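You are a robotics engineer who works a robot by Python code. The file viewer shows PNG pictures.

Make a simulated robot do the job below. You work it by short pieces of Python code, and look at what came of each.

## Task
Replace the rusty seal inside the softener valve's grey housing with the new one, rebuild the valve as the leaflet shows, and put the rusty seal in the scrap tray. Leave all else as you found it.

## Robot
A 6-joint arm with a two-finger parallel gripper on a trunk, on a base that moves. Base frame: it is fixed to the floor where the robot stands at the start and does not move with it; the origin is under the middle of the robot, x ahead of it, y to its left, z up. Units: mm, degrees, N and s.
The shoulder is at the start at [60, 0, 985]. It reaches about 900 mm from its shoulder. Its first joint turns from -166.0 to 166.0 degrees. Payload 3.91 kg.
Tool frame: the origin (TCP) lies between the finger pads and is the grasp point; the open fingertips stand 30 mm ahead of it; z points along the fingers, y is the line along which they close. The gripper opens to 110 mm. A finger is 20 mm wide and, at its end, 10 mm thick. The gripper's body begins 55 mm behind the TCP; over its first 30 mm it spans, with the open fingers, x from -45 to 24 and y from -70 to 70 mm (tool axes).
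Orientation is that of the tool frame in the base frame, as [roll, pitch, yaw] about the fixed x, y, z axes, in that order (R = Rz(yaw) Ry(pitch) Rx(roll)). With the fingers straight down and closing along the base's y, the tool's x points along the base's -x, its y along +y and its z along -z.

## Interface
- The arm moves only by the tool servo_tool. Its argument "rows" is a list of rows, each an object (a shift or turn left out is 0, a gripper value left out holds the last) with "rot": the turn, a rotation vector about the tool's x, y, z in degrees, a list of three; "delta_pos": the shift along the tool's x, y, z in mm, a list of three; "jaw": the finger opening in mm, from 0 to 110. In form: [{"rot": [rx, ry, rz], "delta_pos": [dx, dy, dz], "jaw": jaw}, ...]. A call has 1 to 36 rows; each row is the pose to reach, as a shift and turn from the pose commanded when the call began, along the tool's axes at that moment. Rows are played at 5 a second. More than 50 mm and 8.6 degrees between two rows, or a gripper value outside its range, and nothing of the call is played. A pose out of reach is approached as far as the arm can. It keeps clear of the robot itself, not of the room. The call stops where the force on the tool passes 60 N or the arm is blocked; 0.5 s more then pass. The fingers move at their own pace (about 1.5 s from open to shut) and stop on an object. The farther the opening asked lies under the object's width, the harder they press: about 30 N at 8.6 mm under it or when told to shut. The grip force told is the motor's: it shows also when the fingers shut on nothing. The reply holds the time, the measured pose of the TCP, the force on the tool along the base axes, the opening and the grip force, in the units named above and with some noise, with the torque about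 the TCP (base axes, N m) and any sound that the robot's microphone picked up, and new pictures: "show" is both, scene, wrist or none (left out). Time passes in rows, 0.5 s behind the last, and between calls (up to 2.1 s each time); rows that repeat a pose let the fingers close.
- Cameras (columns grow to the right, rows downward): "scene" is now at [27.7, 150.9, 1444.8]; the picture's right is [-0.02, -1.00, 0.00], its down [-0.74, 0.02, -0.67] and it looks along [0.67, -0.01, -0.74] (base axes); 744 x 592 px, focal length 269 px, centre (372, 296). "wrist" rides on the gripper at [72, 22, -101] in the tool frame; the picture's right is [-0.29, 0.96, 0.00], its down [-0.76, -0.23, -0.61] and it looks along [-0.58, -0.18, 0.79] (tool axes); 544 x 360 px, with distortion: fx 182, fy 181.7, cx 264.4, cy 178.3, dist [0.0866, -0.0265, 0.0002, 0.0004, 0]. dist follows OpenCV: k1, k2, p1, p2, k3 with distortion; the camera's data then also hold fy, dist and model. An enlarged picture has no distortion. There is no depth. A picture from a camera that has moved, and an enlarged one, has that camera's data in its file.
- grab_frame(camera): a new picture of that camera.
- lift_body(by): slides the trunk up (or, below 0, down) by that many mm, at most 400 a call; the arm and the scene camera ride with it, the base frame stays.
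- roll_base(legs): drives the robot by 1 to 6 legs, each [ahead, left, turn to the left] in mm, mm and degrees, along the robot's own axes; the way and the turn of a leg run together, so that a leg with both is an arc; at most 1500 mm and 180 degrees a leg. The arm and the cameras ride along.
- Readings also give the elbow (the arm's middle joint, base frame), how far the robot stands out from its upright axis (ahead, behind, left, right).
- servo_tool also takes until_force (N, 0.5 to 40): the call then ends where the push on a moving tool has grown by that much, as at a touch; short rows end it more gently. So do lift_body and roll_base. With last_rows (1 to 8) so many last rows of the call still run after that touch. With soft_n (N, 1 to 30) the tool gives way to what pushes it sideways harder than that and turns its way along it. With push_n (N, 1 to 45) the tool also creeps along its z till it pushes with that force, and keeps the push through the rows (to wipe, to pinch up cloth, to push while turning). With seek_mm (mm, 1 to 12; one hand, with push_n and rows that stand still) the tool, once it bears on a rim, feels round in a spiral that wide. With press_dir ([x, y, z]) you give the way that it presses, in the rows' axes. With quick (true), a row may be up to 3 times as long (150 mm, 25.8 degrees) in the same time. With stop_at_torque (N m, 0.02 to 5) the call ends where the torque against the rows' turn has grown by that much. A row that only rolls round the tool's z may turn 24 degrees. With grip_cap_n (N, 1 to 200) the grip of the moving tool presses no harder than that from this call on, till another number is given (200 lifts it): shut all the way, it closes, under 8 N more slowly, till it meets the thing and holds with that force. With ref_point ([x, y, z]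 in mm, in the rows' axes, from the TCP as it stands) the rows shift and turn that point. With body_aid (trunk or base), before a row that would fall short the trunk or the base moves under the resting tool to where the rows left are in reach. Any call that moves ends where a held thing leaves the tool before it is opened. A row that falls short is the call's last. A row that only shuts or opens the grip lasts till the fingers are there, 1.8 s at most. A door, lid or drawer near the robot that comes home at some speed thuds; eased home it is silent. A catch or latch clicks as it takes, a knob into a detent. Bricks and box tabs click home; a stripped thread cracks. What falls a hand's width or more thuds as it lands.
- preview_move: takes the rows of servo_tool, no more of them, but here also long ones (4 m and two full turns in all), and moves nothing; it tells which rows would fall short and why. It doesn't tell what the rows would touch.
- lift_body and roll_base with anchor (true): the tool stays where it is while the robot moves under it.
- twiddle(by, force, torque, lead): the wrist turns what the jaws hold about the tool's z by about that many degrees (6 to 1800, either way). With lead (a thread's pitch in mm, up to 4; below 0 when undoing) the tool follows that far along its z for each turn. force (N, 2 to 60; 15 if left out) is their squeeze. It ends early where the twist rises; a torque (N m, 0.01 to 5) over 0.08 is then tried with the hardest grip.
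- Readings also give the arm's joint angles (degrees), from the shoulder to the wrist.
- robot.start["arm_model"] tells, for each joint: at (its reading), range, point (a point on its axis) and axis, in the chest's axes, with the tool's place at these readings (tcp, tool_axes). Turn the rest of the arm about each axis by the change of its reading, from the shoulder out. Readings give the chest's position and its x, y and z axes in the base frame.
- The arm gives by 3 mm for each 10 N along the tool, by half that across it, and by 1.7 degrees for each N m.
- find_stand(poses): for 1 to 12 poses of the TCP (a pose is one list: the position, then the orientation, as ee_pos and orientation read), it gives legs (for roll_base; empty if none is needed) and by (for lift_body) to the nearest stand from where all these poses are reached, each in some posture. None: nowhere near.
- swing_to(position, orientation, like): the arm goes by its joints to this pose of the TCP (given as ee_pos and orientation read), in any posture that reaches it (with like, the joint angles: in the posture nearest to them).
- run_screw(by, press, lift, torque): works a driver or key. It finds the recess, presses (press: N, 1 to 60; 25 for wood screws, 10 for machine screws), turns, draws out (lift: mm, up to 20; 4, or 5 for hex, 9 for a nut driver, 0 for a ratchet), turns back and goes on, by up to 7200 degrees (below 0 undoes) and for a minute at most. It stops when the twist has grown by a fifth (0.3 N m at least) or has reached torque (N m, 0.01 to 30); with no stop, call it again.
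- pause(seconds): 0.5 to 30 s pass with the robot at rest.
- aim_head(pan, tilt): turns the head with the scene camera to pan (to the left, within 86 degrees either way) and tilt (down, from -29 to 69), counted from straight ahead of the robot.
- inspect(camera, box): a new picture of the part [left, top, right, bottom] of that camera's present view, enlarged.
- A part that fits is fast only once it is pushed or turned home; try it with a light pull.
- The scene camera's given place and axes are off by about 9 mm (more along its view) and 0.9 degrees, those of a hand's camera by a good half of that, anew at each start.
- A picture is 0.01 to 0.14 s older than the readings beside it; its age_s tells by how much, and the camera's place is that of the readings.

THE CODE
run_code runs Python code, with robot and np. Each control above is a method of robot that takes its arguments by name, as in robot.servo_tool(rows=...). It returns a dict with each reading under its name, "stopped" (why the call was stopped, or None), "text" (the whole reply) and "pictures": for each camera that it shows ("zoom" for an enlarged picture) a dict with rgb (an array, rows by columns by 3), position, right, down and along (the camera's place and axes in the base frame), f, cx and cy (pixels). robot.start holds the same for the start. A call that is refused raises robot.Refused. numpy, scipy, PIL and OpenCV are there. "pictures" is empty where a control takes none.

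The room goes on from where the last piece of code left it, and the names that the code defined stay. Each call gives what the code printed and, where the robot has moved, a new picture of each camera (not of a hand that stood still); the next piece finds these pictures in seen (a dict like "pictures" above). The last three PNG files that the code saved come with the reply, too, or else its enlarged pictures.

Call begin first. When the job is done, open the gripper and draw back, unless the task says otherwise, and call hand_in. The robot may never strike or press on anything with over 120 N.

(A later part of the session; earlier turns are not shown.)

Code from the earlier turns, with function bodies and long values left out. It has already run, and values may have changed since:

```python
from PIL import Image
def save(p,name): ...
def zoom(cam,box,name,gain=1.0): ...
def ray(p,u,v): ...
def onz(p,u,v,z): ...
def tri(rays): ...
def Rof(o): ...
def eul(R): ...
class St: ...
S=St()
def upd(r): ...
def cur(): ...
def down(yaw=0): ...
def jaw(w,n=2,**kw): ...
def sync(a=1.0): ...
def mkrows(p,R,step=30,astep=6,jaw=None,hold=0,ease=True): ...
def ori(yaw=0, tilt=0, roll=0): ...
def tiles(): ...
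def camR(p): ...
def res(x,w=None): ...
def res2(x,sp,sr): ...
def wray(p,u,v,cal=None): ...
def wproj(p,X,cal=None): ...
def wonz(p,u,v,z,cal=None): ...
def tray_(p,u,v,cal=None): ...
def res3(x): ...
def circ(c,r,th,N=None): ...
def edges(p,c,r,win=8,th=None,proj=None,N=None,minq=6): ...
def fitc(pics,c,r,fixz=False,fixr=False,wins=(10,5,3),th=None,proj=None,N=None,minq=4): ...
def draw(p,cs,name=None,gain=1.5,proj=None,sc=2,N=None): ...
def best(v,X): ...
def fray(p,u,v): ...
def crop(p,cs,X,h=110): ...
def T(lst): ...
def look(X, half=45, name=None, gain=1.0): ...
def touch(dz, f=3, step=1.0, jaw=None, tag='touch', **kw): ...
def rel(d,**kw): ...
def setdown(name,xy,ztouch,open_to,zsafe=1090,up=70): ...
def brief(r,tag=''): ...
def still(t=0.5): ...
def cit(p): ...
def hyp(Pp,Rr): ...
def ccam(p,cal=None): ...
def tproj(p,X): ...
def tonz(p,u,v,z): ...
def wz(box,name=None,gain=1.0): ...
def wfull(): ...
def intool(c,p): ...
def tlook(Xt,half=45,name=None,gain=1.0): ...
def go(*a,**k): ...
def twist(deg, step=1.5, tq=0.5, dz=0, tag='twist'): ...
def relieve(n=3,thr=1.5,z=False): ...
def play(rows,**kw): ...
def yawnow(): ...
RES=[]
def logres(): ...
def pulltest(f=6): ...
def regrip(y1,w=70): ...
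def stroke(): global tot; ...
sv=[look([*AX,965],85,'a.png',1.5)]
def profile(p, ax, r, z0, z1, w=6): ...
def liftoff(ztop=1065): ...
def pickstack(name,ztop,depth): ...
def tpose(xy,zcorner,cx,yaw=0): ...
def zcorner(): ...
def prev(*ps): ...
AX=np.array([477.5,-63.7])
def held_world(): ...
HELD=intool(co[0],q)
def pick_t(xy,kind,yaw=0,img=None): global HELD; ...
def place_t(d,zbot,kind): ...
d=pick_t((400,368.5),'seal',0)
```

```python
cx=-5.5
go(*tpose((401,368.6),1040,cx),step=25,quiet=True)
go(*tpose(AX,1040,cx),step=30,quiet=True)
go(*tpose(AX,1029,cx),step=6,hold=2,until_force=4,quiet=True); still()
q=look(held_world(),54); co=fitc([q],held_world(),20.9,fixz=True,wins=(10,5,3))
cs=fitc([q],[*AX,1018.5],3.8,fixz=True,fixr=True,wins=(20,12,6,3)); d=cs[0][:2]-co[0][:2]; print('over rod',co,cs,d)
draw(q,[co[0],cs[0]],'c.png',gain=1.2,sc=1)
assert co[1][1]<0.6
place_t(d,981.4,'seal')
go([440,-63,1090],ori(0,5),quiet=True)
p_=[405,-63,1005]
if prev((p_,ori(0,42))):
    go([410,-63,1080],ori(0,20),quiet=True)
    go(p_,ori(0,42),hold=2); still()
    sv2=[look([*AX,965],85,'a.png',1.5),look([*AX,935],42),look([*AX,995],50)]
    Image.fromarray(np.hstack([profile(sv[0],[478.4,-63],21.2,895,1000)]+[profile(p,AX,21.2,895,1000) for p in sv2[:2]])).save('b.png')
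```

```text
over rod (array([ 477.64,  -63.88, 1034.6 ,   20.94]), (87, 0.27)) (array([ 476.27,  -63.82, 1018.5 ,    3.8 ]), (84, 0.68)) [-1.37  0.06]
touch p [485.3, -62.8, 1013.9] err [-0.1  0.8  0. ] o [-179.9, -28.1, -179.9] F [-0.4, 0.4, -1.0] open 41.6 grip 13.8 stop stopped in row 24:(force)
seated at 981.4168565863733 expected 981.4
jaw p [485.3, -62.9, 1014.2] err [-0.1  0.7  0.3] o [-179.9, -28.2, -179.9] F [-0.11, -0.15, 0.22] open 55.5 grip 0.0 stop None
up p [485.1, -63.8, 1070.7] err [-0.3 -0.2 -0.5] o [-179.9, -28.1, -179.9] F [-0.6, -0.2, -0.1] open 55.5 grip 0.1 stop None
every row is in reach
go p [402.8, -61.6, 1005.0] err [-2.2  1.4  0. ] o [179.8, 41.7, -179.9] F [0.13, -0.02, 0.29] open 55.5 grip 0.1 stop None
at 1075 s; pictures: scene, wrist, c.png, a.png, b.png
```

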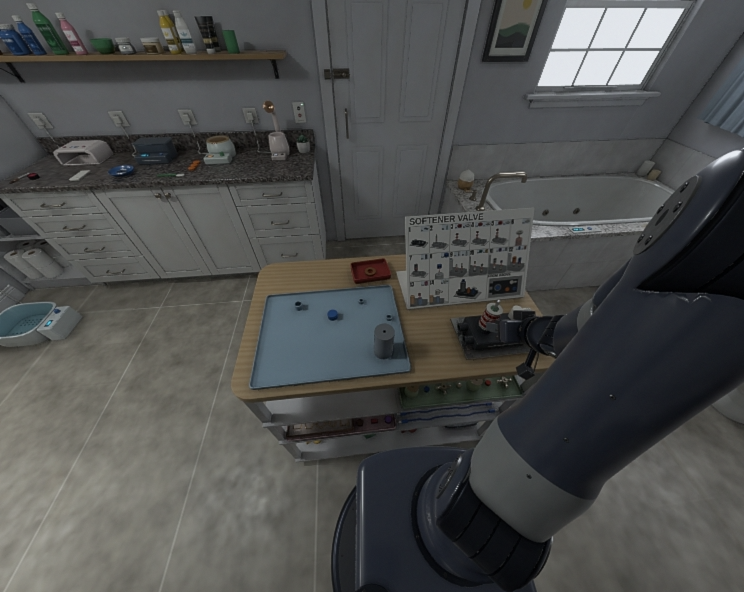

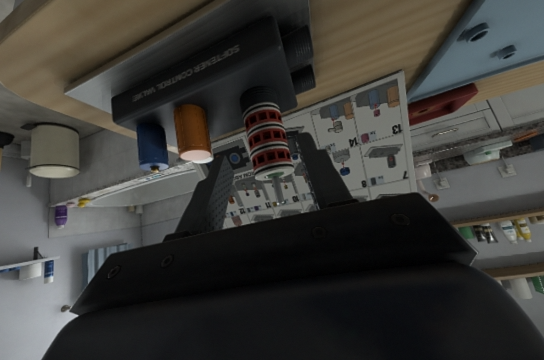

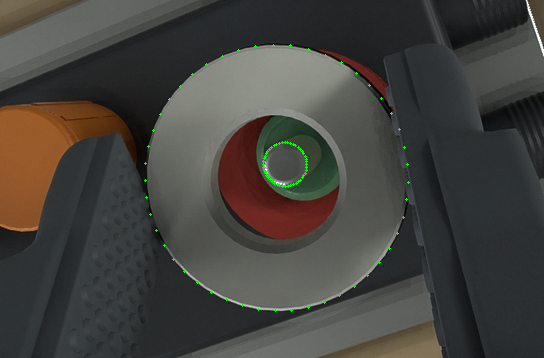

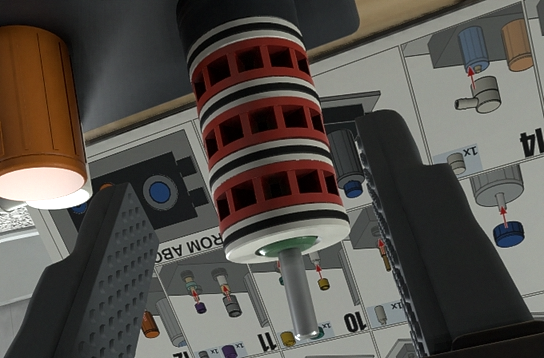

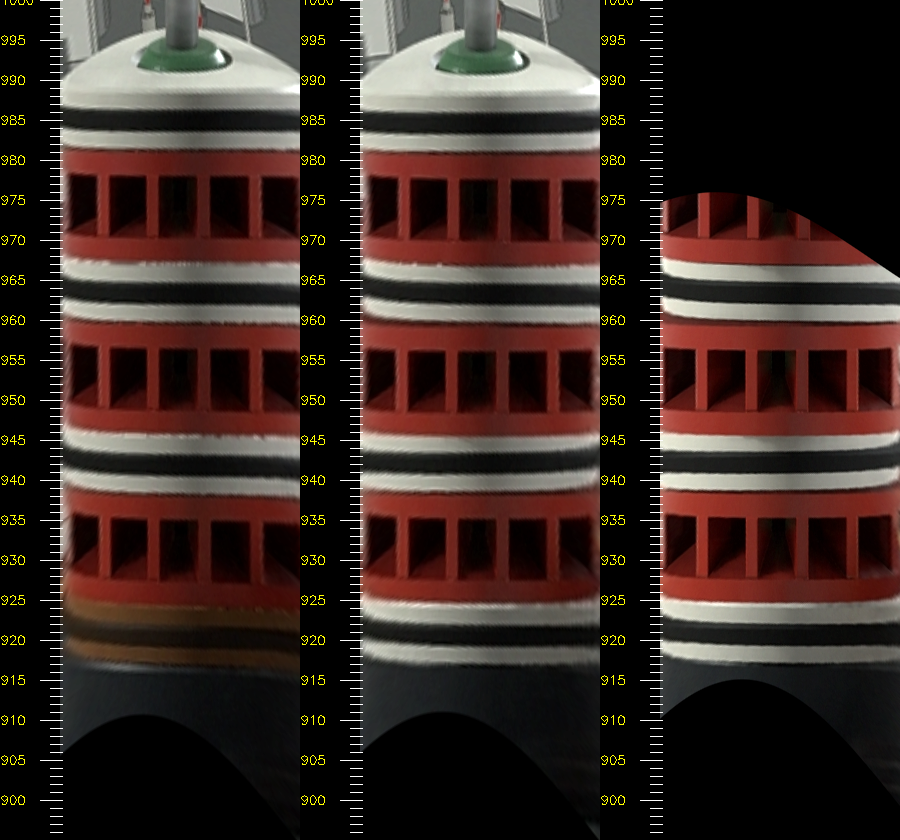

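```python
go([410,-63,1085],ori(0,20),quiet=True)
go([440,-20,1225],ori(0),quiet=True)
cp0=S.cp.copy(); p0=cur()[0]
r=upd(robot.lift_body(by=-130)); still(); S.cp=cp0+[0,0,-130]; brief(S.r); print(S.r['chest position'])
go([*AX,1075],ori(0),jaw=76,quiet=True)
ms=[]
for y in (0,-70,0,70,0):
    go([*AX,1050],ori(y),hold=2,quiet=True); still(); logres()
    q=look([*AX,989],42); ci=fitc([q],[*AX,989],11.5,fixz=True,wins=(12,8,4,3)); co=fitc([q],[*AX,988.3],21.1,fixz=True,wins=(12,8,4,3)); print(y,ci,co,RES[-1]); ms.append((y,ci[0][:2]))
draw(q,[ci[0],co[0]],'a.png',gain=1.1,sc=1)
def solve_axis(ms):
    A_=[];b_=[]
    for y,m in ms:
        c,s=np.cos(np.radians(y)),np.sin(np.radians(y)); A_+=[[1,0,-c],[0,1,-s]]; b_+=list(m)
    x=np.linalg.lstsq(np.array(A_),np.array(b_),rcond=None)[0]; return x,(np.array(A_)@x-b_)
print(solve_axis(ms))
```

```text
p [439.8, -19.5, 1095.7] err [-0.2  0.5  0.7] o [-180.0, 0.1, 179.9] F [0.04, 0.15, 0.1] open 55.5 grip 0.2 stop None
[-20.0, 131.4, 984.4]
0 (array([476.94, -64.27, 989.  ,  11.5 ]), (79, 0.02)) (array([476.71, -64.18, 988.3 ,  21.2 ]), (86, 0.7)) [-0.2  0.2 -1.4 -0.  -0.1 -0.1]
-70 (array([476.98, -63.32, 989.  ,  11.44]), (79, 0.23)) (array([477.01, -63.05, 988.3 ,  21.08]), (86, 0.59)) [ 0.7  -0.6  -0.1  -0.13  0.06  0.3 ]
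0 (array([477.5 , -63.61, 989.  ,  11.48]), (79, 0.24)) (array([477.27, -63.5 , 988.3 ,  21.16]), (86, 0.76)) [ 0.5 -0.5 -0.6 -0.3  0.2 -0.1]
70 (array([477.54, -63.58, 989.  ,  11.48]), (79, 0.18)) (array([477.38, -63.77, 988.3 ,  21.17]), (88, 0.81)) [ 0.6  -0.6  -0.5  -0.21  0.29 -0.1 ]
0 (array([476.79, -63.05, 989.  ,  11.48]), (79, 0.24)) (array([476.59, -62.94, 988.3 ,  21.19]), (85, 0.73)) [ 1.2 -0.7 -0.8 -0.1  0.1  0.2]
(array([477.28, -63.57,   0.17]), array([ 0.17,  0.71,  0.24, -0.09, -0.4 ,  0.05, -0.32, -0.15,  0.31, -0.52]))
at 1099 s; pictures: scene, wrist, a.png
```

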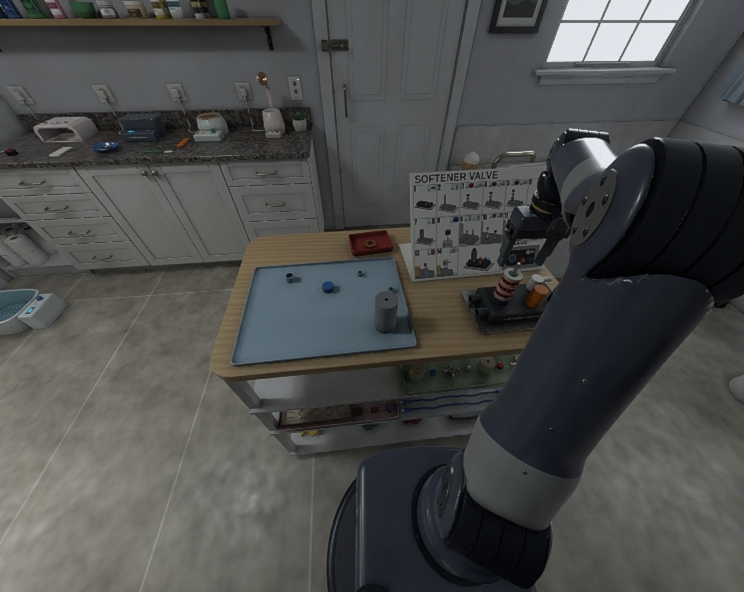

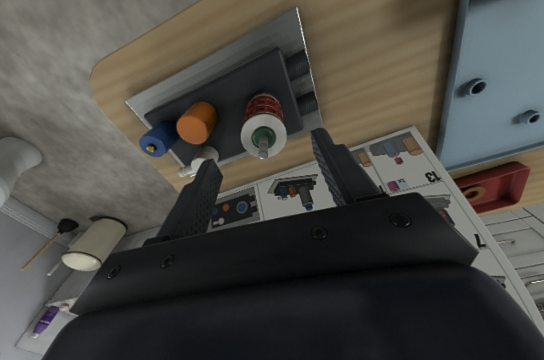

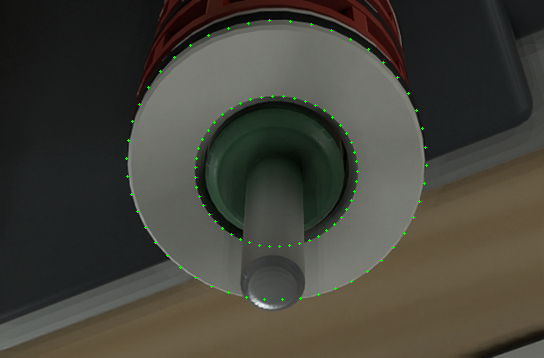

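```python
AX=np.array([477.3,-63.6])
go([*AX,1075],ori(0),quiet=True)
go([430,240,1075],ori(0),step=35,quiet=True)
H=np.array([430,239.]); ms=[]
for y in (0,-70,70,0):
    go([*H,995],ori(y),hold=2,quiet=True); still()
    q=look([*H,954],56); co=fitc([q],[*H,953.5],26.4,fixz=True,wins=(20,12,8,4,3)); print(y,co); ms.append((y,co[0][:2]))
x,e=solve_axis(ms); print(x,e); H=x[:2]
r=go([*H,950],ori(0),step=8,hold=2,until_force=5); assert not r['stopped']; still()
q=tlook([0,0,-3],80); c=fitc([q],[0,0,-3.5],26.4,proj=tproj,fixz=True); print(c)
draw(q,[c[0]],'a.png',proj=tproj,sc=1);
```

```text
0 (array([430.75, 240.14, 953.5 ,  27.1 ]), (76, 0.25))
-70 (array([430.6 , 239.8 , 953.5 ,  26.89]), (77, 0.76))
70 (array([431.46, 240.32, 953.5 ,  27.22]), (69, 0.13))
0 (array([431.47, 239.96, 953.5 ,  27.22]), (74, 0.27))
[430.9  240.06  -0.25] [ 0.4  -0.09  0.39  0.03 -0.47 -0.03 -0.32  0.09]
go p [431.1, 239.7, 949.4] err [ 0.2 -0.4 -0.6] o [-179.8, -0.4, -179.6] F [0.31, -0.56, 0.09] open 76.7 grip 0.1 stop None
(array([ 0.71, -0.39, -3.5 , 27.19]), (82, 0.25))
at 1122 s; pictures: scene, wrist, a.png
```

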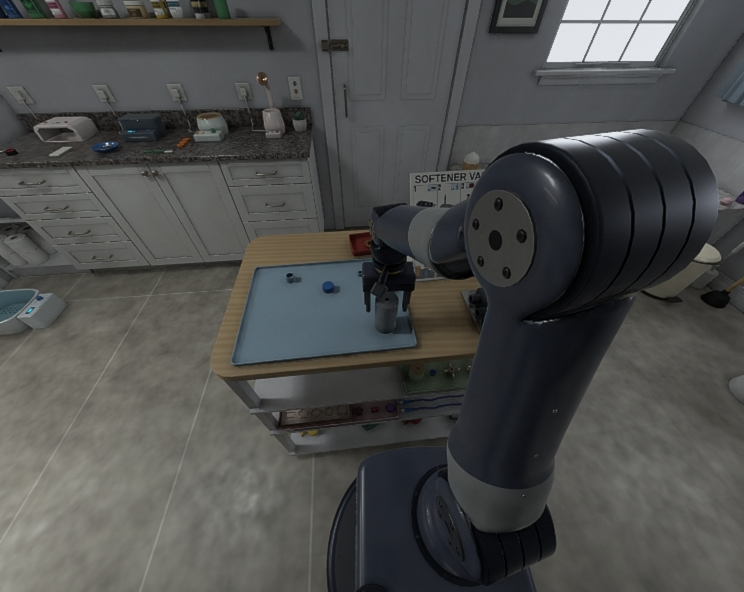

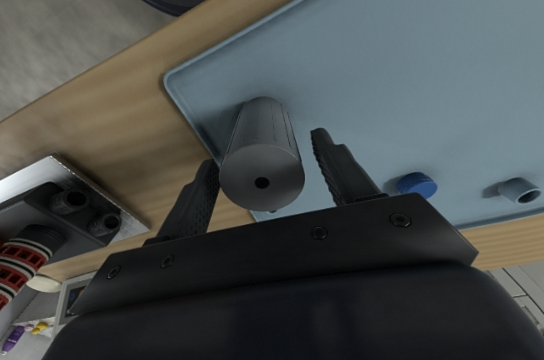

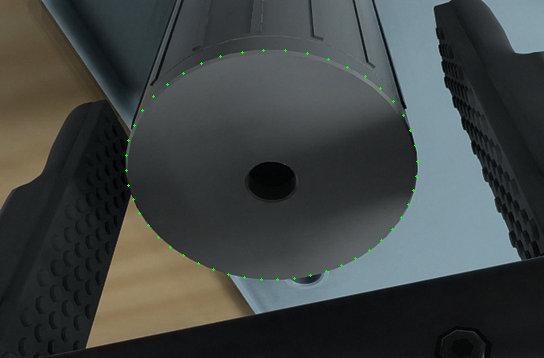

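```python
rel([-0.3,-0.2,0],hold=1,quiet=True)
jaw(0,4,grip_cap_n=200); brief(still())
r=touch(20,f=6,step=3); assert not r['stopped']
q=tlook([0,0,-3],80); c=fitc([q],[0,0,-3.5],27.1,proj=tproj,fixz=True); print(c, fitc([q],[0.5,0,-3.5],4.8,proj=tproj,fixz=True))
rel([0,0,180],step=25,quiet=True)
go([460,60,1150],ori(55),step=25,quiet=True)
go([*AX,1150],ori(120),step=20,hold=2)
r=go([*AX,1093],ori(120),step=5,hold=2,until_force=4); still()
zoom('scene',[480,235,560,299],'a.png',1.6);
```

```text
jaw p [431.5, 239.0, 950.6] err [ 0.9 -0.9  0.6] o [-179.8, -0.1, -179.5] F [-0.35, 0.15, 1.0] open 54.0 grip 29.8 stop None
 p [431.5, 238.9, 950.6] err [ 0.9 -1.   0.6] o [-179.8, 0.0, -179.5] F [-0.62, 0.73, 1.73] open 54.0 grip 30.0 stop None
touch p [428.8, 238.6, 968.8] err [-1.8 -1.3 -1.2] o [-179.8, -0.2, -179.7] F [-0.1, 0.2, -1.0] open 54.0 grip 29.5 stop None
(array([ 0.42, -0.38, -3.5 , 26.97]), (78, 0.3)) (array([-0.02, -0.6 , -3.5 ,  4.86]), (90, 0.55))
go p [477.3, -64.3, 1149.2] err [ 0.  -0.7 -0.8] o [179.9, 0.1, -59.8] F [-0.25, -0.16, -0.88] open 54.0 grip 30.0 stop None
go p [477.3, -63.0, 1092.5] err [ 0.   0.6 -0.5] o [179.9, 0.1, -59.8] F [0.18, 0.38, -1.33] open 54.0 grip 29.7 stop None
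at 1139 s; pictures: scene, wrist, a.png
```

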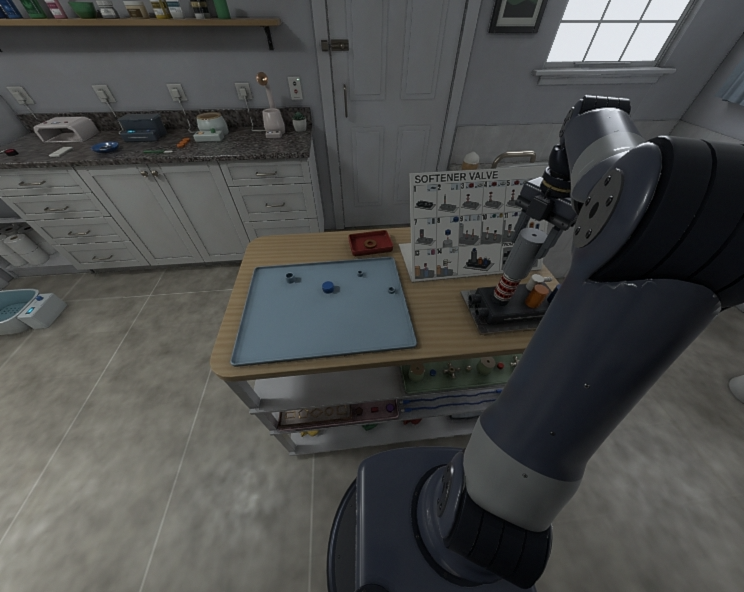

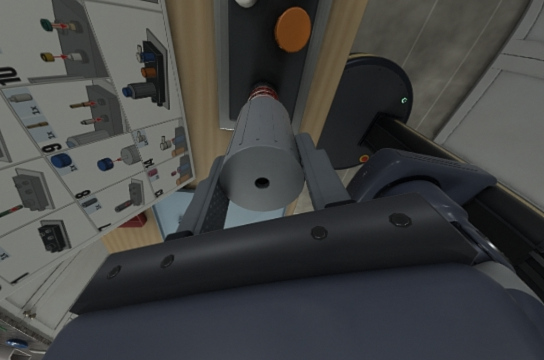

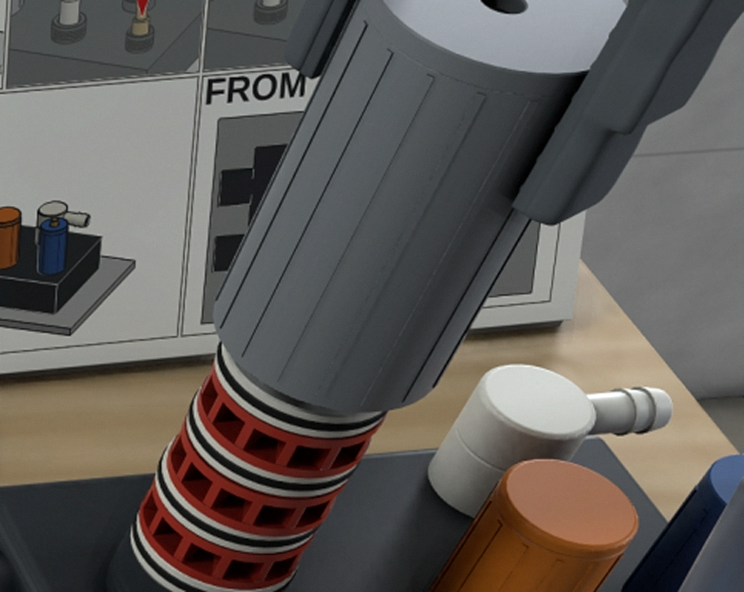

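```python
r=touch(-20,f=4,step=1)
if not r['stopped']: r=touch(-48,f=4,step=2)
if not r['stopped']: r=touch(-28,f=4,step=1)
brief(still()); print(S.r['wrist_torque'])
zoom('scene',[455,255,555,335],'a.png',1.6);
q=tlook([0,0,-3],80,'b.png',1.5)
```

```text
touch p [476.0, -62.1, 1074.1] err [-1.3  1.5  1.1] o [179.9, 0.1, -59.8] F [1.3, -0.7, -1.8] open 54.0 grip 29.5 stop None
touch p [477.3, -62.8, 1025.4] err [0.  0.8 0.4] o [179.9, 0.1, -59.8] F [0.3, -0.1, -0.7] open 54.0 grip 29.6 stop None
touch p [477.6, -63.8, 1001.2] err [ 0.3 -0.2  0. ] o [-179.9, -0.1, -59.8] F [1.7, 0.1, -1.0] open 54.0 grip 30.0 stop stopped in row 25:(force)
 p [477.6, -63.8, 1001.2] err [ 0.3 -0.2  0. ] o [-179.9, -0.1, -59.8] F [1.2, -0.13, -1.34] open 54.0 grip 29.7 stop None
[0.05, -0.09, -0.03]
at 1155 s; pictures: scene, wrist, a.png, b.png
```

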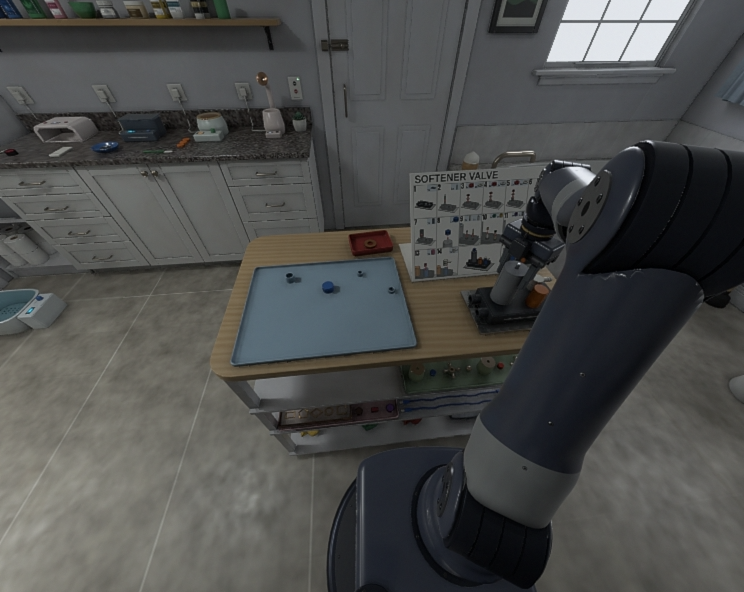

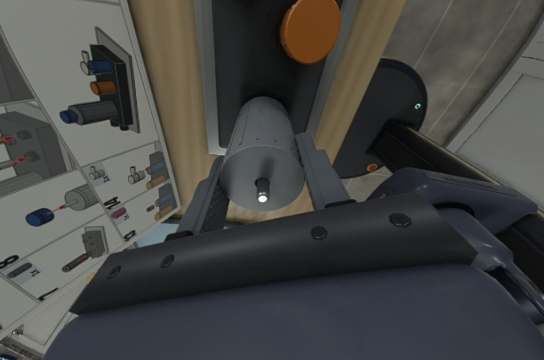

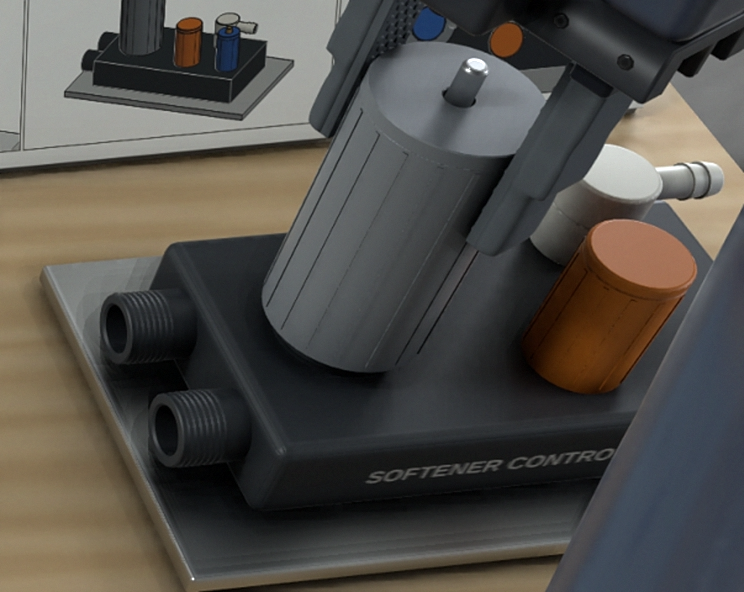

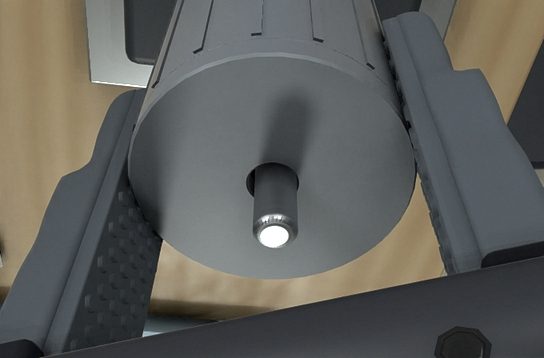

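```python
rel([0.1,0,-1.2],hold=2)
tin=0
for i in range(3):
    r=twist(-30,step=3,tq=0.3,dz=-0.25); tin+=30
    if r['stopped']: break
brief(still())
if not r['stopped']:
    r=touch(5,f=5,step=0.7)
q=tlook([0,0,-3],80,'b.png',1.5)
```

```text
go p [477.6, -63.8, 1001.2] err [ 0.2 -0.2  1.2] o [-179.9, -0.1, -59.8] F [0.85, -0.37, 0.74] open 54.0 grip 30.3 stop None
twist p [477.8, -63.8, 1001.0] err [ 0.4 -0.2  1.2] o [-179.9, 0.0, -89.9] F [1.7, -0.4, 2.0] open 54.0 grip 29.8 stop None
  torque [0.02, -0.02, 0.07]
twist p [477.9, -63.9, 1000.7] err [ 0.5 -0.3  1.2] o [-179.9, 0.0, -119.6] F [1.5, -0.6, 1.6] open 54.0 grip 29.7 stop None
  torque [0.02, -0.04, 0.01]
twist p [477.1, -63.6, 1000.3] err [-0.3  0.   1. ] o [180.0, -0.1, -149.6] F [1.2, 0.5, 1.4] open 54.0 grip 29.7 stop None
  torque [0.02, -0.02, 0.04]
 p [477.1, -63.6, 1000.3] err [-0.3  0.   1. ] o [-180.0, 0.0, -149.8] F [1.52, -0.63, 1.29] open 54.0 grip 29.9 stop None
touch p [477.1, -63.6, 1000.3] err [-0.3  0.   0. ] o [-180.0, 0.0, -149.8] F [1.2, 1.1, -1.1] open 54.0 grip 30.1 stop stopped in row 4: (force)
at 1164 s; pictures: scene, wrist, b.png
```

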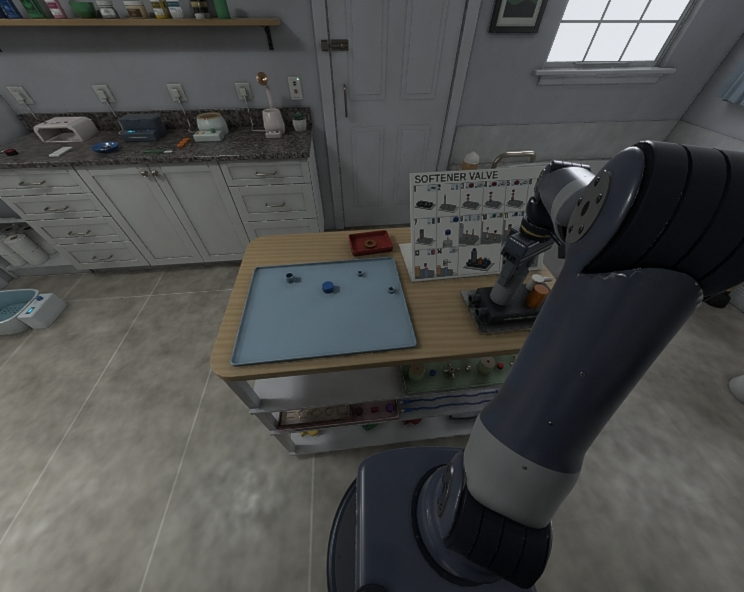

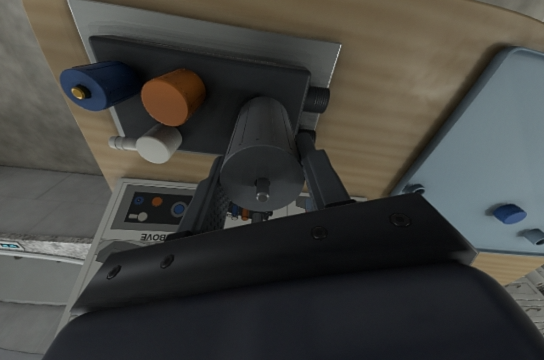

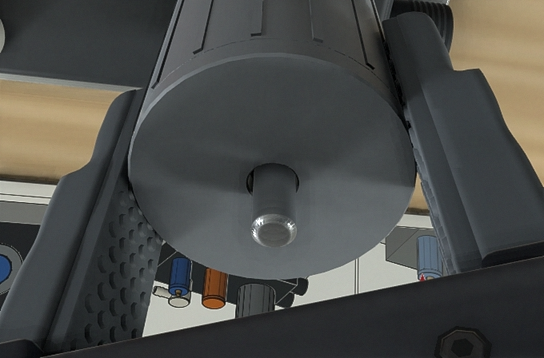

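```python
AX=np.array([477.55,-63.6])
def screw_in(n):
    global tin
    for i in range(n):
        y0=yawnow()
        r=twist(-30,step=2.5,tq=0.25,dz=-0.25); tin+=y0-yawnow()
        if r['stopped'] or abs(r['wrist_torque'][2])>0.17: return True
        F=np.array(r['wrist_force'])
        if np.linalg.norm(F)>4.5: relieve(2,z=True)
    return False
done=screw_in(5); print(tin,done)
for k in range(2):
    if done: break
    regrip(120); done=screw_in(8); print(tin,done)
zoom('scene',[455,255,555,335],'a.png',1.6);
```

```text
twist p [477.1, -63.7, 1000.0] err [-0.3 -0.1 -0. ] o [-179.9, 0.0, -179.7] F [0.3, 0.3, -2.2] open 54.0 grip 29.9 stop None
  torque [0.0, -0.03, -0.01]
twist p [477.0, -63.8, 999.8] err [-0.4 -0.2  0. ] o [-180.0, 0.0, 150.1] F [0.7, -1.1, -0.8] open 54.0 grip 29.7 stop None
  torque [0.03, -0.02, 0.02]
twist p [476.8, -64.2, 1000.3] err [-0.6 -0.6  0.8] o [-179.8, 0.1, 120.6] F [-0.1, -0.9, -1.3] open 54.0 grip 29.5 stop None
  torque [-0.02, -0.06, 0.02]
twist p [476.7, -64.2, 1000.0] err [-0.7 -0.6  0.7] o [-179.9, 0.2, 90.3] F [0.8, -3.3, -0.8] open 54.0 grip 29.5 stop None
  torque [-0.01, 0.01, 0.04]
twist p [476.6, -64.2, 999.8] err [-0.8 -0.6  0.8] o [-179.9, 0.0, 60.2] F [1.5, -2.6, -0.6] open 54.0 grip 29.8 stop None
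  torque [0.03, -0.03, 0.07]
240.0 False
jaw p [476.3, -64.0, 1000.3] err [-1.1 -0.4  1.2] o [-179.9, 0.0, 60.2] F [0.12, -0.55, -0.2] open 69.7 grip 0.1 stop None
jaw p [476.0, -63.8, 1001.2] err [-1.6 -0.2  2.2] o [179.8, -0.1, -59.9] F [0.11, -0.18, 0.68] open 54.4 grip 30.0 stop None
relieved p [476.0, -63.8, 1001.2] err [-1.6 -0.2  2.2] o [179.8, -0.1, -59.9] F [1.68, -0.27, 1.61] open 54.4 grip 29.6 stop None
twist p [476.6, -63.6, 1000.9] err [-0.9  0.   2.1] o [179.9, -0.1, -89.6] F [1.1, 3.7, 2.0] open 54.4 grip 29.3 stop None
  torque [-0.02, -0.02, 0.06]
twist p [479.0, -62.8, 999.9] err [1.4 0.8 1.4] o [179.9, -0.1, -119.7] F [3.6, 1.8, 1.3] open 54.4 grip 29.9 stop None
  torque [0.01, 0.01, 0.03]
twist p [479.4, -63.2, 999.6] err [1.8 0.4 1.3] o [179.9, -0.1, -149.4] F [3.8, -0.4, 2.8] open 54.4 grip 29.5 stop None
  torque [0.01, 0.01, 0.01]
relieved p [479.5, -63.2, 999.6] err [0.8 0.4 0.7] o [179.9, -0.1, -149.5] F [1.28, -0.28, 0.21] open 54.4 grip 29.8 stop None
twist p [479.9, -64.5, 999.4] err [ 1.2 -0.9  0.8] o [179.9, -0.1, 179.9] F [0.7, 0.5, 0.1] open 54.4 grip 30.0 stop None
  torque [-0.02, -0.02, 0.05]
twist p [478.3, -63.9, 999.0] err [-0.4 -0.3  0.6] o [179.9, -0.1, 150.2] F [1.3, -2.6, 0.1] open 54.4 grip 29.9 stop None
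  torque [0.02, 0.0, 0.04]
twist p [477.9, -64.4, 998.8] err [-0.8 -0.8  0.7] o [179.8, -0.1, 120.3] F [-1.1, -2.3, 0.2] open 54.4 grip 29.8 stop None
  torque [-0.02, -0.07, 0.05]
twist p [477.6, -64.6, 997.8] err [-1.1 -1.  -0.1] o [179.8, 0.1, 90.2] F [-3.2, -5.2, 0.8] open 54.4 grip 30.3 stop None
  torque [0.03, -0.01, 0.05]
relieved p [477.6, -64.7, 997.8] err [-0.6  0.1 -0.2] o [179.9, 0.0, 90.2] F [0.78, -2.72, 0.02] open 54.4 grip 30.2 stop None
twist p [475.9, -66.1, 997.5] err [-2.3 -1.3 -0.3] o [180.0, 0.0, 60.3] F [-2.2, 0.4, 0.6] open 54.4 grip 29.6 stop None
  torque [0.0, -0.06, 0.04]
479.9999999999999 False
jaw p [478.0, -65.3, 997.8] err [-0.2 -0.5  0. ] o [180.0, 0.1, 60.2] F [-0.64, -0.2, -0.3] open 69.5 grip 0.1 stop None
jaw p [476.3, -63.7, 999.3] err [-1.2 -0.1  1.5] o [179.7, 0.2, -60.0] F [0.78, -0.08, -0.13] open 54.6 grip 29.9 stop None
relieved p [476.3, -63.7, 999.3] err [-1.2 -0.1  1.5] o [179.7, 0.2, -60.0] F [1.5, -0.41, -0.58] open 54.6 grip 29.6 stop None
twist p [476.3, -63.7, 999.0] err [-1.2 -0.1  1.5] o [179.7, 0.2, -89.6] F [-0.2, -3.5, 0.3] open 54.6 grip 29.2 stop None
  torque [-0.02, -0.03, 0.03]
twist p [476.2, -63.7, 998.8] err [-1.4 -0.1  1.5] o [179.9, 0.0, -119.6] F [0.3, -0.7, 0.4] open 54.6 grip 30.0 stop None
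  torque [0.0, -0.05, 0.06]
twist p [477.3, -63.0, 998.8] err [-0.2  0.6  1.8] o [179.8, -0.1, -149.6] F [1.7, -0.9, 0.0] open 54.6 grip 29.6 stop None
  torque [0.24, -0.03, 0.08]
twist p [477.3, -62.9, 998.6] err [-0.2  0.7  1.8] o [179.8, 0.0, -179.8] F [1.3, -2.0, 0.4] open 54.6 grip 29.9 stop None
  torque [0.28, -0.01, 0.04]
twist p [477.3, -62.9, 998.3] err [-0.2  0.7  1.8] o [179.8, -0.1, 150.2] F [0.7, -1.5, 0.0] open 54.6 grip 29.8 stop None
  torque [0.24, -0.03, 0.04]
twist p [478.2, -63.3, 996.2] err [ 0.6  0.3 -0.1] o [179.9, -0.1, 120.4] F [1.0, -0.8, 0.0] open 54.6 grip 29.4 stop None
  torque [0.25, -0.08, 0.04]
twist p [478.2, -63.3, 996.0] err [ 0.6  0.3 -0. ] o [179.7, -0.1, 90.2] F [0.2, -0.1, 0.2] open 54.6 grip 30.5 stop None
  torque [0.02, -0.09, 0.05]
twist p [478.3, -63.3, 995.7] err [ 0.8  0.3 -0.1] o [179.9, 0.0, 60.3] F [-1.0, 0.2, 0.2] open 54.6 grip 29.8 stop None
  torque [-0.01, -0.3, 0.02]
719.9999999999999 False
at 1250 s; pictures: scene, wrist, a.png
```

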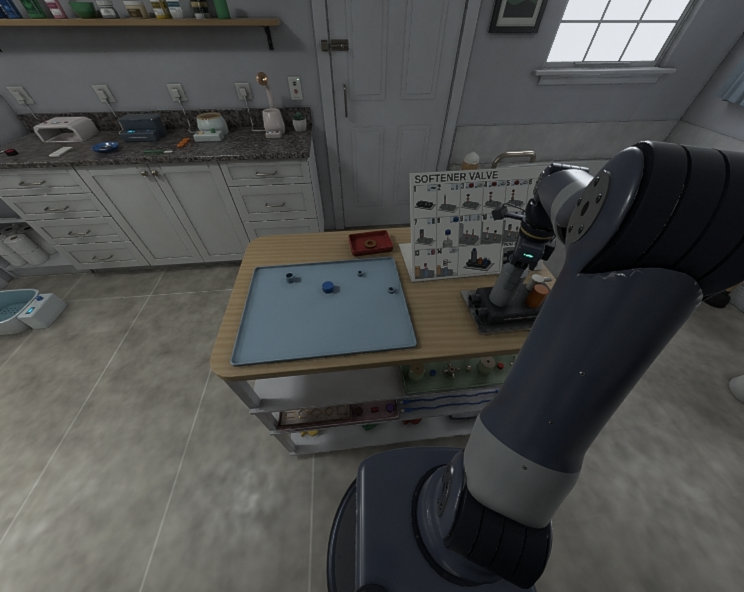

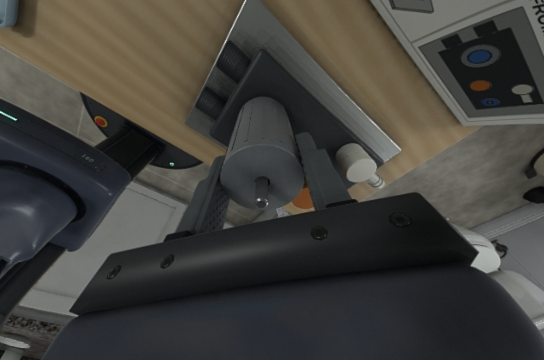

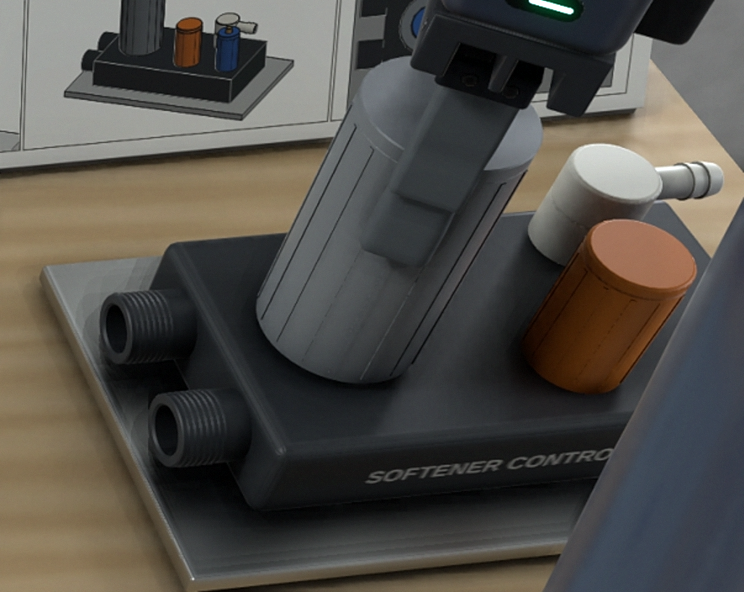

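```python
regrip(120); done=screw_in(8); print(tin,done,yawnow())
zoom('scene',[455,255,555,335],'a.png',1.6);
q=tlook([0,0,-3],80,'b.png',1.5)
```

```text
jaw p [475.8, -63.6, 998.4] err [-1.8  0.   2.6] o [-179.9, 0.1, 60.2] F [-0.14, -0.15, -0.57] open 69.5 grip 0.0 stop None
jaw p [477.7, -63.1, 996.9] err [0.1 0.5 1.1] o [179.6, -0.3, -59.7] F [0.65, -0.16, -0.04] open 54.1 grip 30.2 stop None
relieved p [477.7, -63.1, 996.9] err [0.1 0.5 1.1] o [179.6, -0.3, -59.7] F [1.1, -0.4, 0.3] open 54.1 grip 29.8 stop None
twist p [477.4, -62.7, 996.7] err [-0.2  0.9  1.2] o [179.6, -0.2, -89.7] F [1.5, 0.3, 0.0] open 54.1 grip 29.5 stop None
  torque [-0.01, -0.03, 0.04]
twist p [477.7, -62.8, 996.4] err [0.1 0.8 1.1] o [179.7, -0.1, -119.7] F [1.8, -0.3, -0.1] open 54.1 grip 29.8 stop None
  torque [0.02, -0.02, 0.05]
twist p [477.9, -63.0, 996.2] err [0.3 0.6 1.2] o [179.8, -0.2, -149.7] F [1.5, -0.7, 0.5] open 54.1 grip 29.4 stop None
  torque [0.25, -0.01, 0.01]
twist p [478.3, -62.9, 997.4] err [0.8 0.7 2.6] o [179.9, -0.1, -179.6] F [4.4, -2.0, -0.5] open 54.1 grip 29.6 stop None
  torque [0.28, 0.0, 0.05]
relieved p [478.3, -63.0, 997.4] err [-0.1  1.   2.7] o [179.9, -0.1, -179.7] F [1.29, -1.06, 0.25] open 54.1 grip 29.5 stop None
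twist p [478.2, -63.2, 997.2] err [-0.2  0.8  2.8] o [179.9, 0.0, 150.3] F [0.0, -1.2, 0.4] open 54.1 grip 29.7 stop None
  torque [0.3, -0.06, 0.04]
twist p [477.6, -63.8, 995.6] err [-0.8  0.2  1.4] o [179.8, -0.1, 120.4] F [0.5, -0.3, -0.1] open 54.1 grip 30.2 stop None
  torque [0.03, -0.04, 0.06]
twist p [477.4, -63.8, 995.3] err [-1.   0.2  1.4] o [179.9, -0.1, 90.0] F [-3.1, -0.3, -0.7] open 54.1 grip 29.6 stop None
  torque [0.0, -0.03, 0.0]
twist p [476.3, -64.7, 995.2] err [-2.1 -0.7  1.5] o [179.9, 0.0, 60.3] F [-3.2, -1.5, 0.5] open 54.1 grip 29.8 stop None
  torque [0.01, -0.02, 0.04]
959.9999999999999 False -119.99999999999994
at 1286 s; pictures: scene, wrist, a.png, b.png
```

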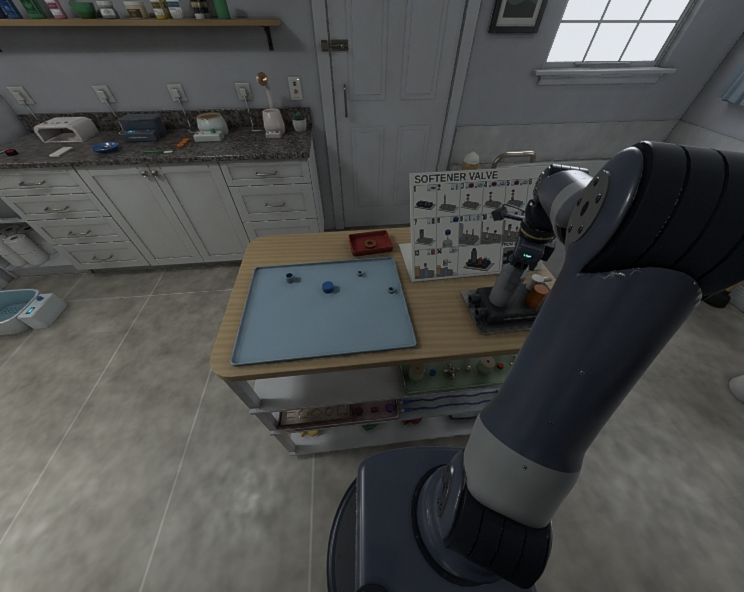

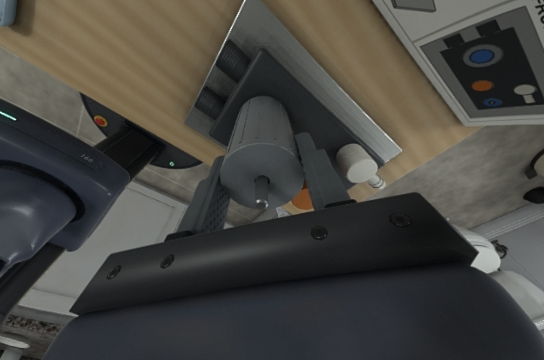

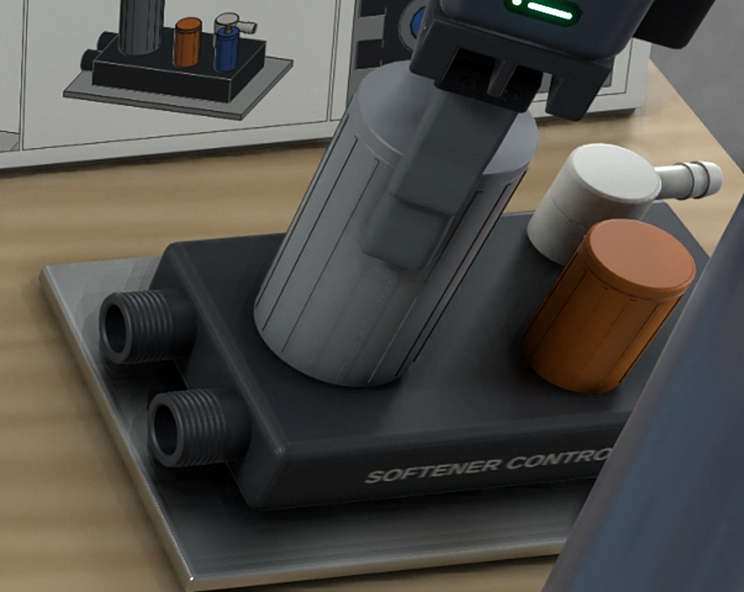

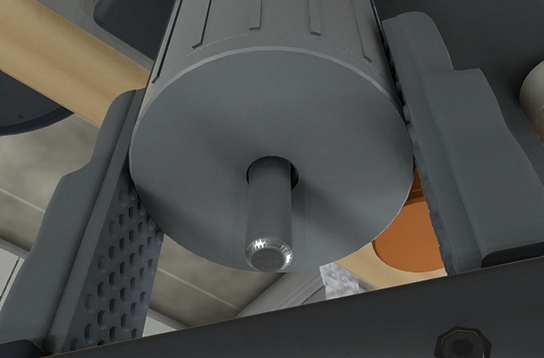

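```python
AX=np.array([477.9,-63.7])
regrip(100)
q=tlook([0,0,-3],80,'b.png',1.5)
for i in range(14):
    y0=yawnow(); r=twist(-15,step=1.5,tq=0.3,dz=-0.125); tin+=y0-yawnow()
    if r['stopped'] or abs(r['wrist_torque'][2])>0.17: break
    if np.linalg.norm(r['wrist_force'])>4.5: relieve(2,z=True)
print(tin,yawnow())
zoom('scene',[455,255,555,335],'a.png',1.6);
```

```text
jaw p [477.7, -63.4, 995.6] err [-0.7  0.6  1.9] o [179.9, 0.0, 60.2] F [-0.73, -0.58, -0.34] open 69.9 grip 0.1 stop None
jaw p [477.3, -63.4, 995.6] err [-0.6  0.3  1.9] o [179.9, 0.1, -80.1] F [-1.71, 0.04, 0.63] open 54.6 grip 29.7 stop None
relieved p [477.2, -63.4, 995.6] err [-0.3  0.3  1.9] o [180.0, 0.1, -80.1] F [0.62, -0.41, 1.8] open 54.6 grip 29.5 stop None
twist p [477.4, -63.4, 995.4] err [-0.1  0.3  1.8] o [179.9, 0.1, -94.7] F [1.1, -0.2, 1.0] open 54.6 grip 29.6 stop None
  torque [-0.01, -0.03, -0.01]
twist p [477.5, -63.4, 995.3] err [0.  0.3 1.9] o [-179.9, 0.1, -110.0] F [1.8, -0.4, 1.5] open 54.6 grip 30.0 stop None
  torque [0.01, -0.03, 0.05]
twist p [477.6, -63.4, 995.2] err [0.1 0.3 1.9] o [180.0, 0.1, -124.8] F [0.8, 0.9, 0.9] open 54.6 grip 29.4 stop None
  torque [-0.01, 0.0, 0.03]
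twist p [477.7, -63.5, 995.1] err [0.2 0.2 1.9] o [-180.0, 0.2, -139.7] F [1.8, -0.5, 2.5] open 54.6 grip 30.1 stop None
  torque [-0.02, 0.0, 0.03]
twist p [477.3, -63.2, 995.2] err [-0.2  0.5  2.1] o [-180.0, 0.1, -154.6] F [3.8, -0.1, 1.8] open 54.6 grip 29.5 stop None
  torque [0.01, 0.02, 0.04]
twist p [477.3, -63.4, 995.1] err [-0.2  0.3  2.2] o [-180.0, 0.0, -169.9] F [1.6, 0.3, 1.0] open 54.6 grip 29.6 stop None
  torque [-0.03, -0.01, 0.05]
twist p [477.3, -63.5, 995.0] err [-0.2  0.2  2.2] o [-179.9, 0.2, 175.7] F [3.8, -0.5, 1.6] open 54.6 grip 29.8 stop None
  torque [0.01, -0.02, 0.19]
1064.9999999999998 -4.9999999999999085
at 1316 s; pictures: scene, wrist, b.png, a.png
```

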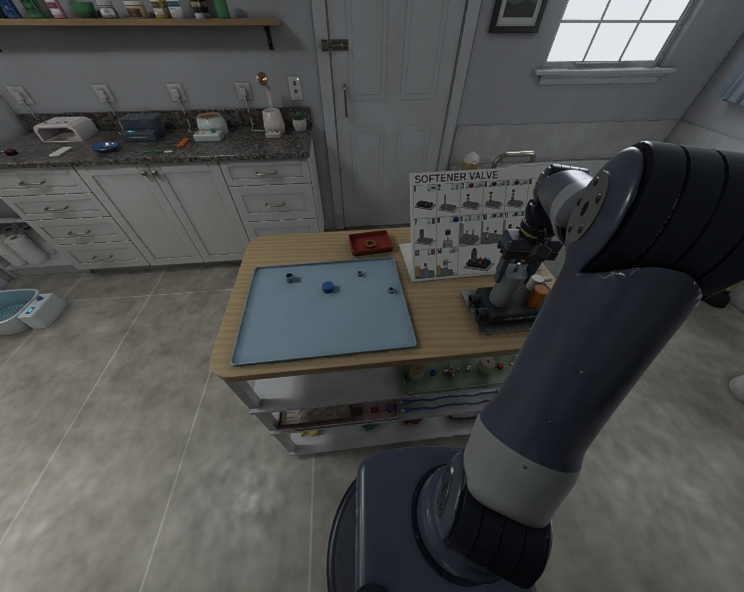

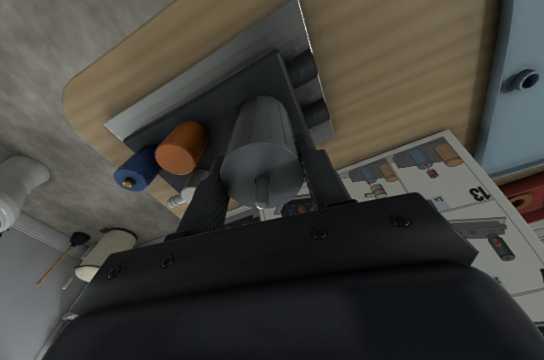

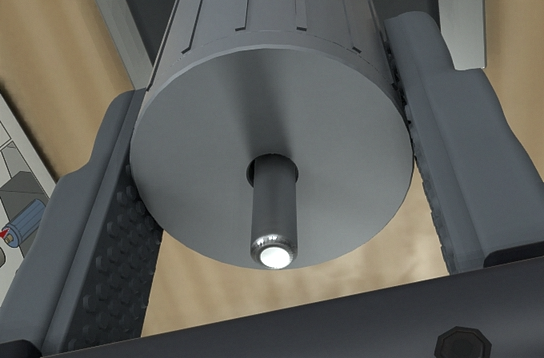

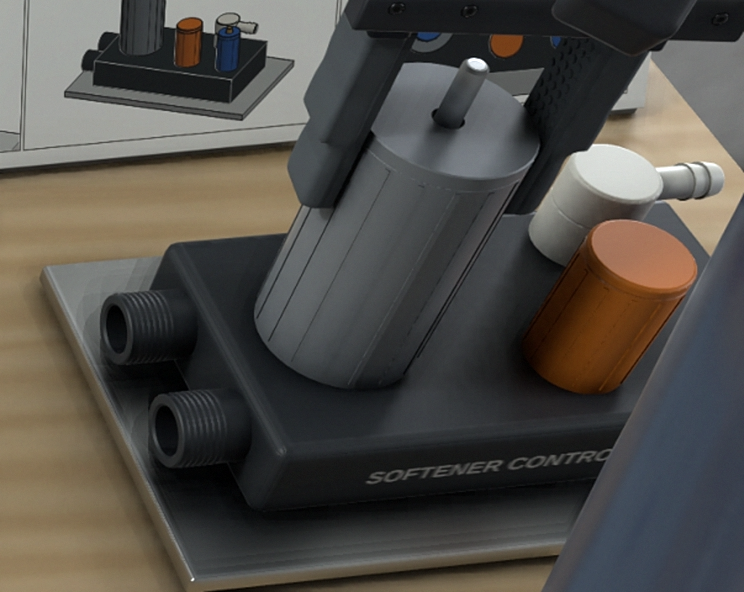

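```python
sref=zoom('scene',[455,255,555,335],'b.png',1.6)
for i in range(12):
    y0=yawnow(); r=twist(-3,step=1,tq=0.4,dz=-0.025); tin+=y0-yawnow()
    tz=np.mean([still()['wrist_torque'][2] for k in range(2)]); print('   at',round(tin,1),'Tz',tz,S.r['orientation'][2])
    if r['stopped'] or tz>0.56: break
s2=zoom('scene',[455,255,555,335],'a.png',1.6);
```

```text
twist p [477.3, -63.5, 995.0] err [-0.2  0.2  2.2] o [-179.9, 0.1, 172.7] F [3.3, -1.0, 0.5] open 54.6 grip 30.1 stop None
  torque [0.03, -0.03, 0.24]
   at 1068.0 Tz 0.225 172.7
twist p [477.3, -63.5, 994.9] err [-0.2  0.2  2.1] o [-180.0, 0.1, 170.0] F [3.9, -1.6, 1.9] open 54.6 grip 30.2 stop None
  torque [0.02, 0.04, 0.27]
   at 1071.0 Tz 0.29500000000000004 169.9
twist p [477.3, -63.6, 994.9] err [-0.2  0.1  2.2] o [179.9, 0.1, 166.8] F [3.9, -1.0, 0.1] open 54.6 grip 29.7 stop None
  torque [0.0, -0.02, 0.33]
   at 1074.0 Tz 0.33 166.7
twist p [477.3, -63.6, 994.9] err [-0.2  0.1  2.2] o [180.0, 0.1, 164.1] F [4.9, -0.7, -0.7] open 54.6 grip 29.2 stop None
  torque [0.0, 0.0, 0.38]
   at 1077.0 Tz 0.345 164.0
twist p [477.3, -63.6, 994.9] err [-0.2  0.1  2.2] o [179.9, 0.2, 160.7] F [1.4, 0.6, 0.0] open 54.6 grip 30.1 stop None
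  torque [0.01, -0.02, 0.32]
   at 1080.0 Tz 0.34 160.7
twist p [477.3, -63.6, 994.9] err [-0.2  0.1  2.2] o [-179.9, 0.2, 158.9] F [1.4, 0.5, 0.1] open 54.6 grip 29.5 stop stopped in row 3: the torque grew by the amount asked; the commanded pose is now the measured one
  torque [0.04, -0.02, 0.05]
   at 1081.8 Tz 0.02 158.9
at 1327 s; pictures: scene, wrist, b.png, a.png
```

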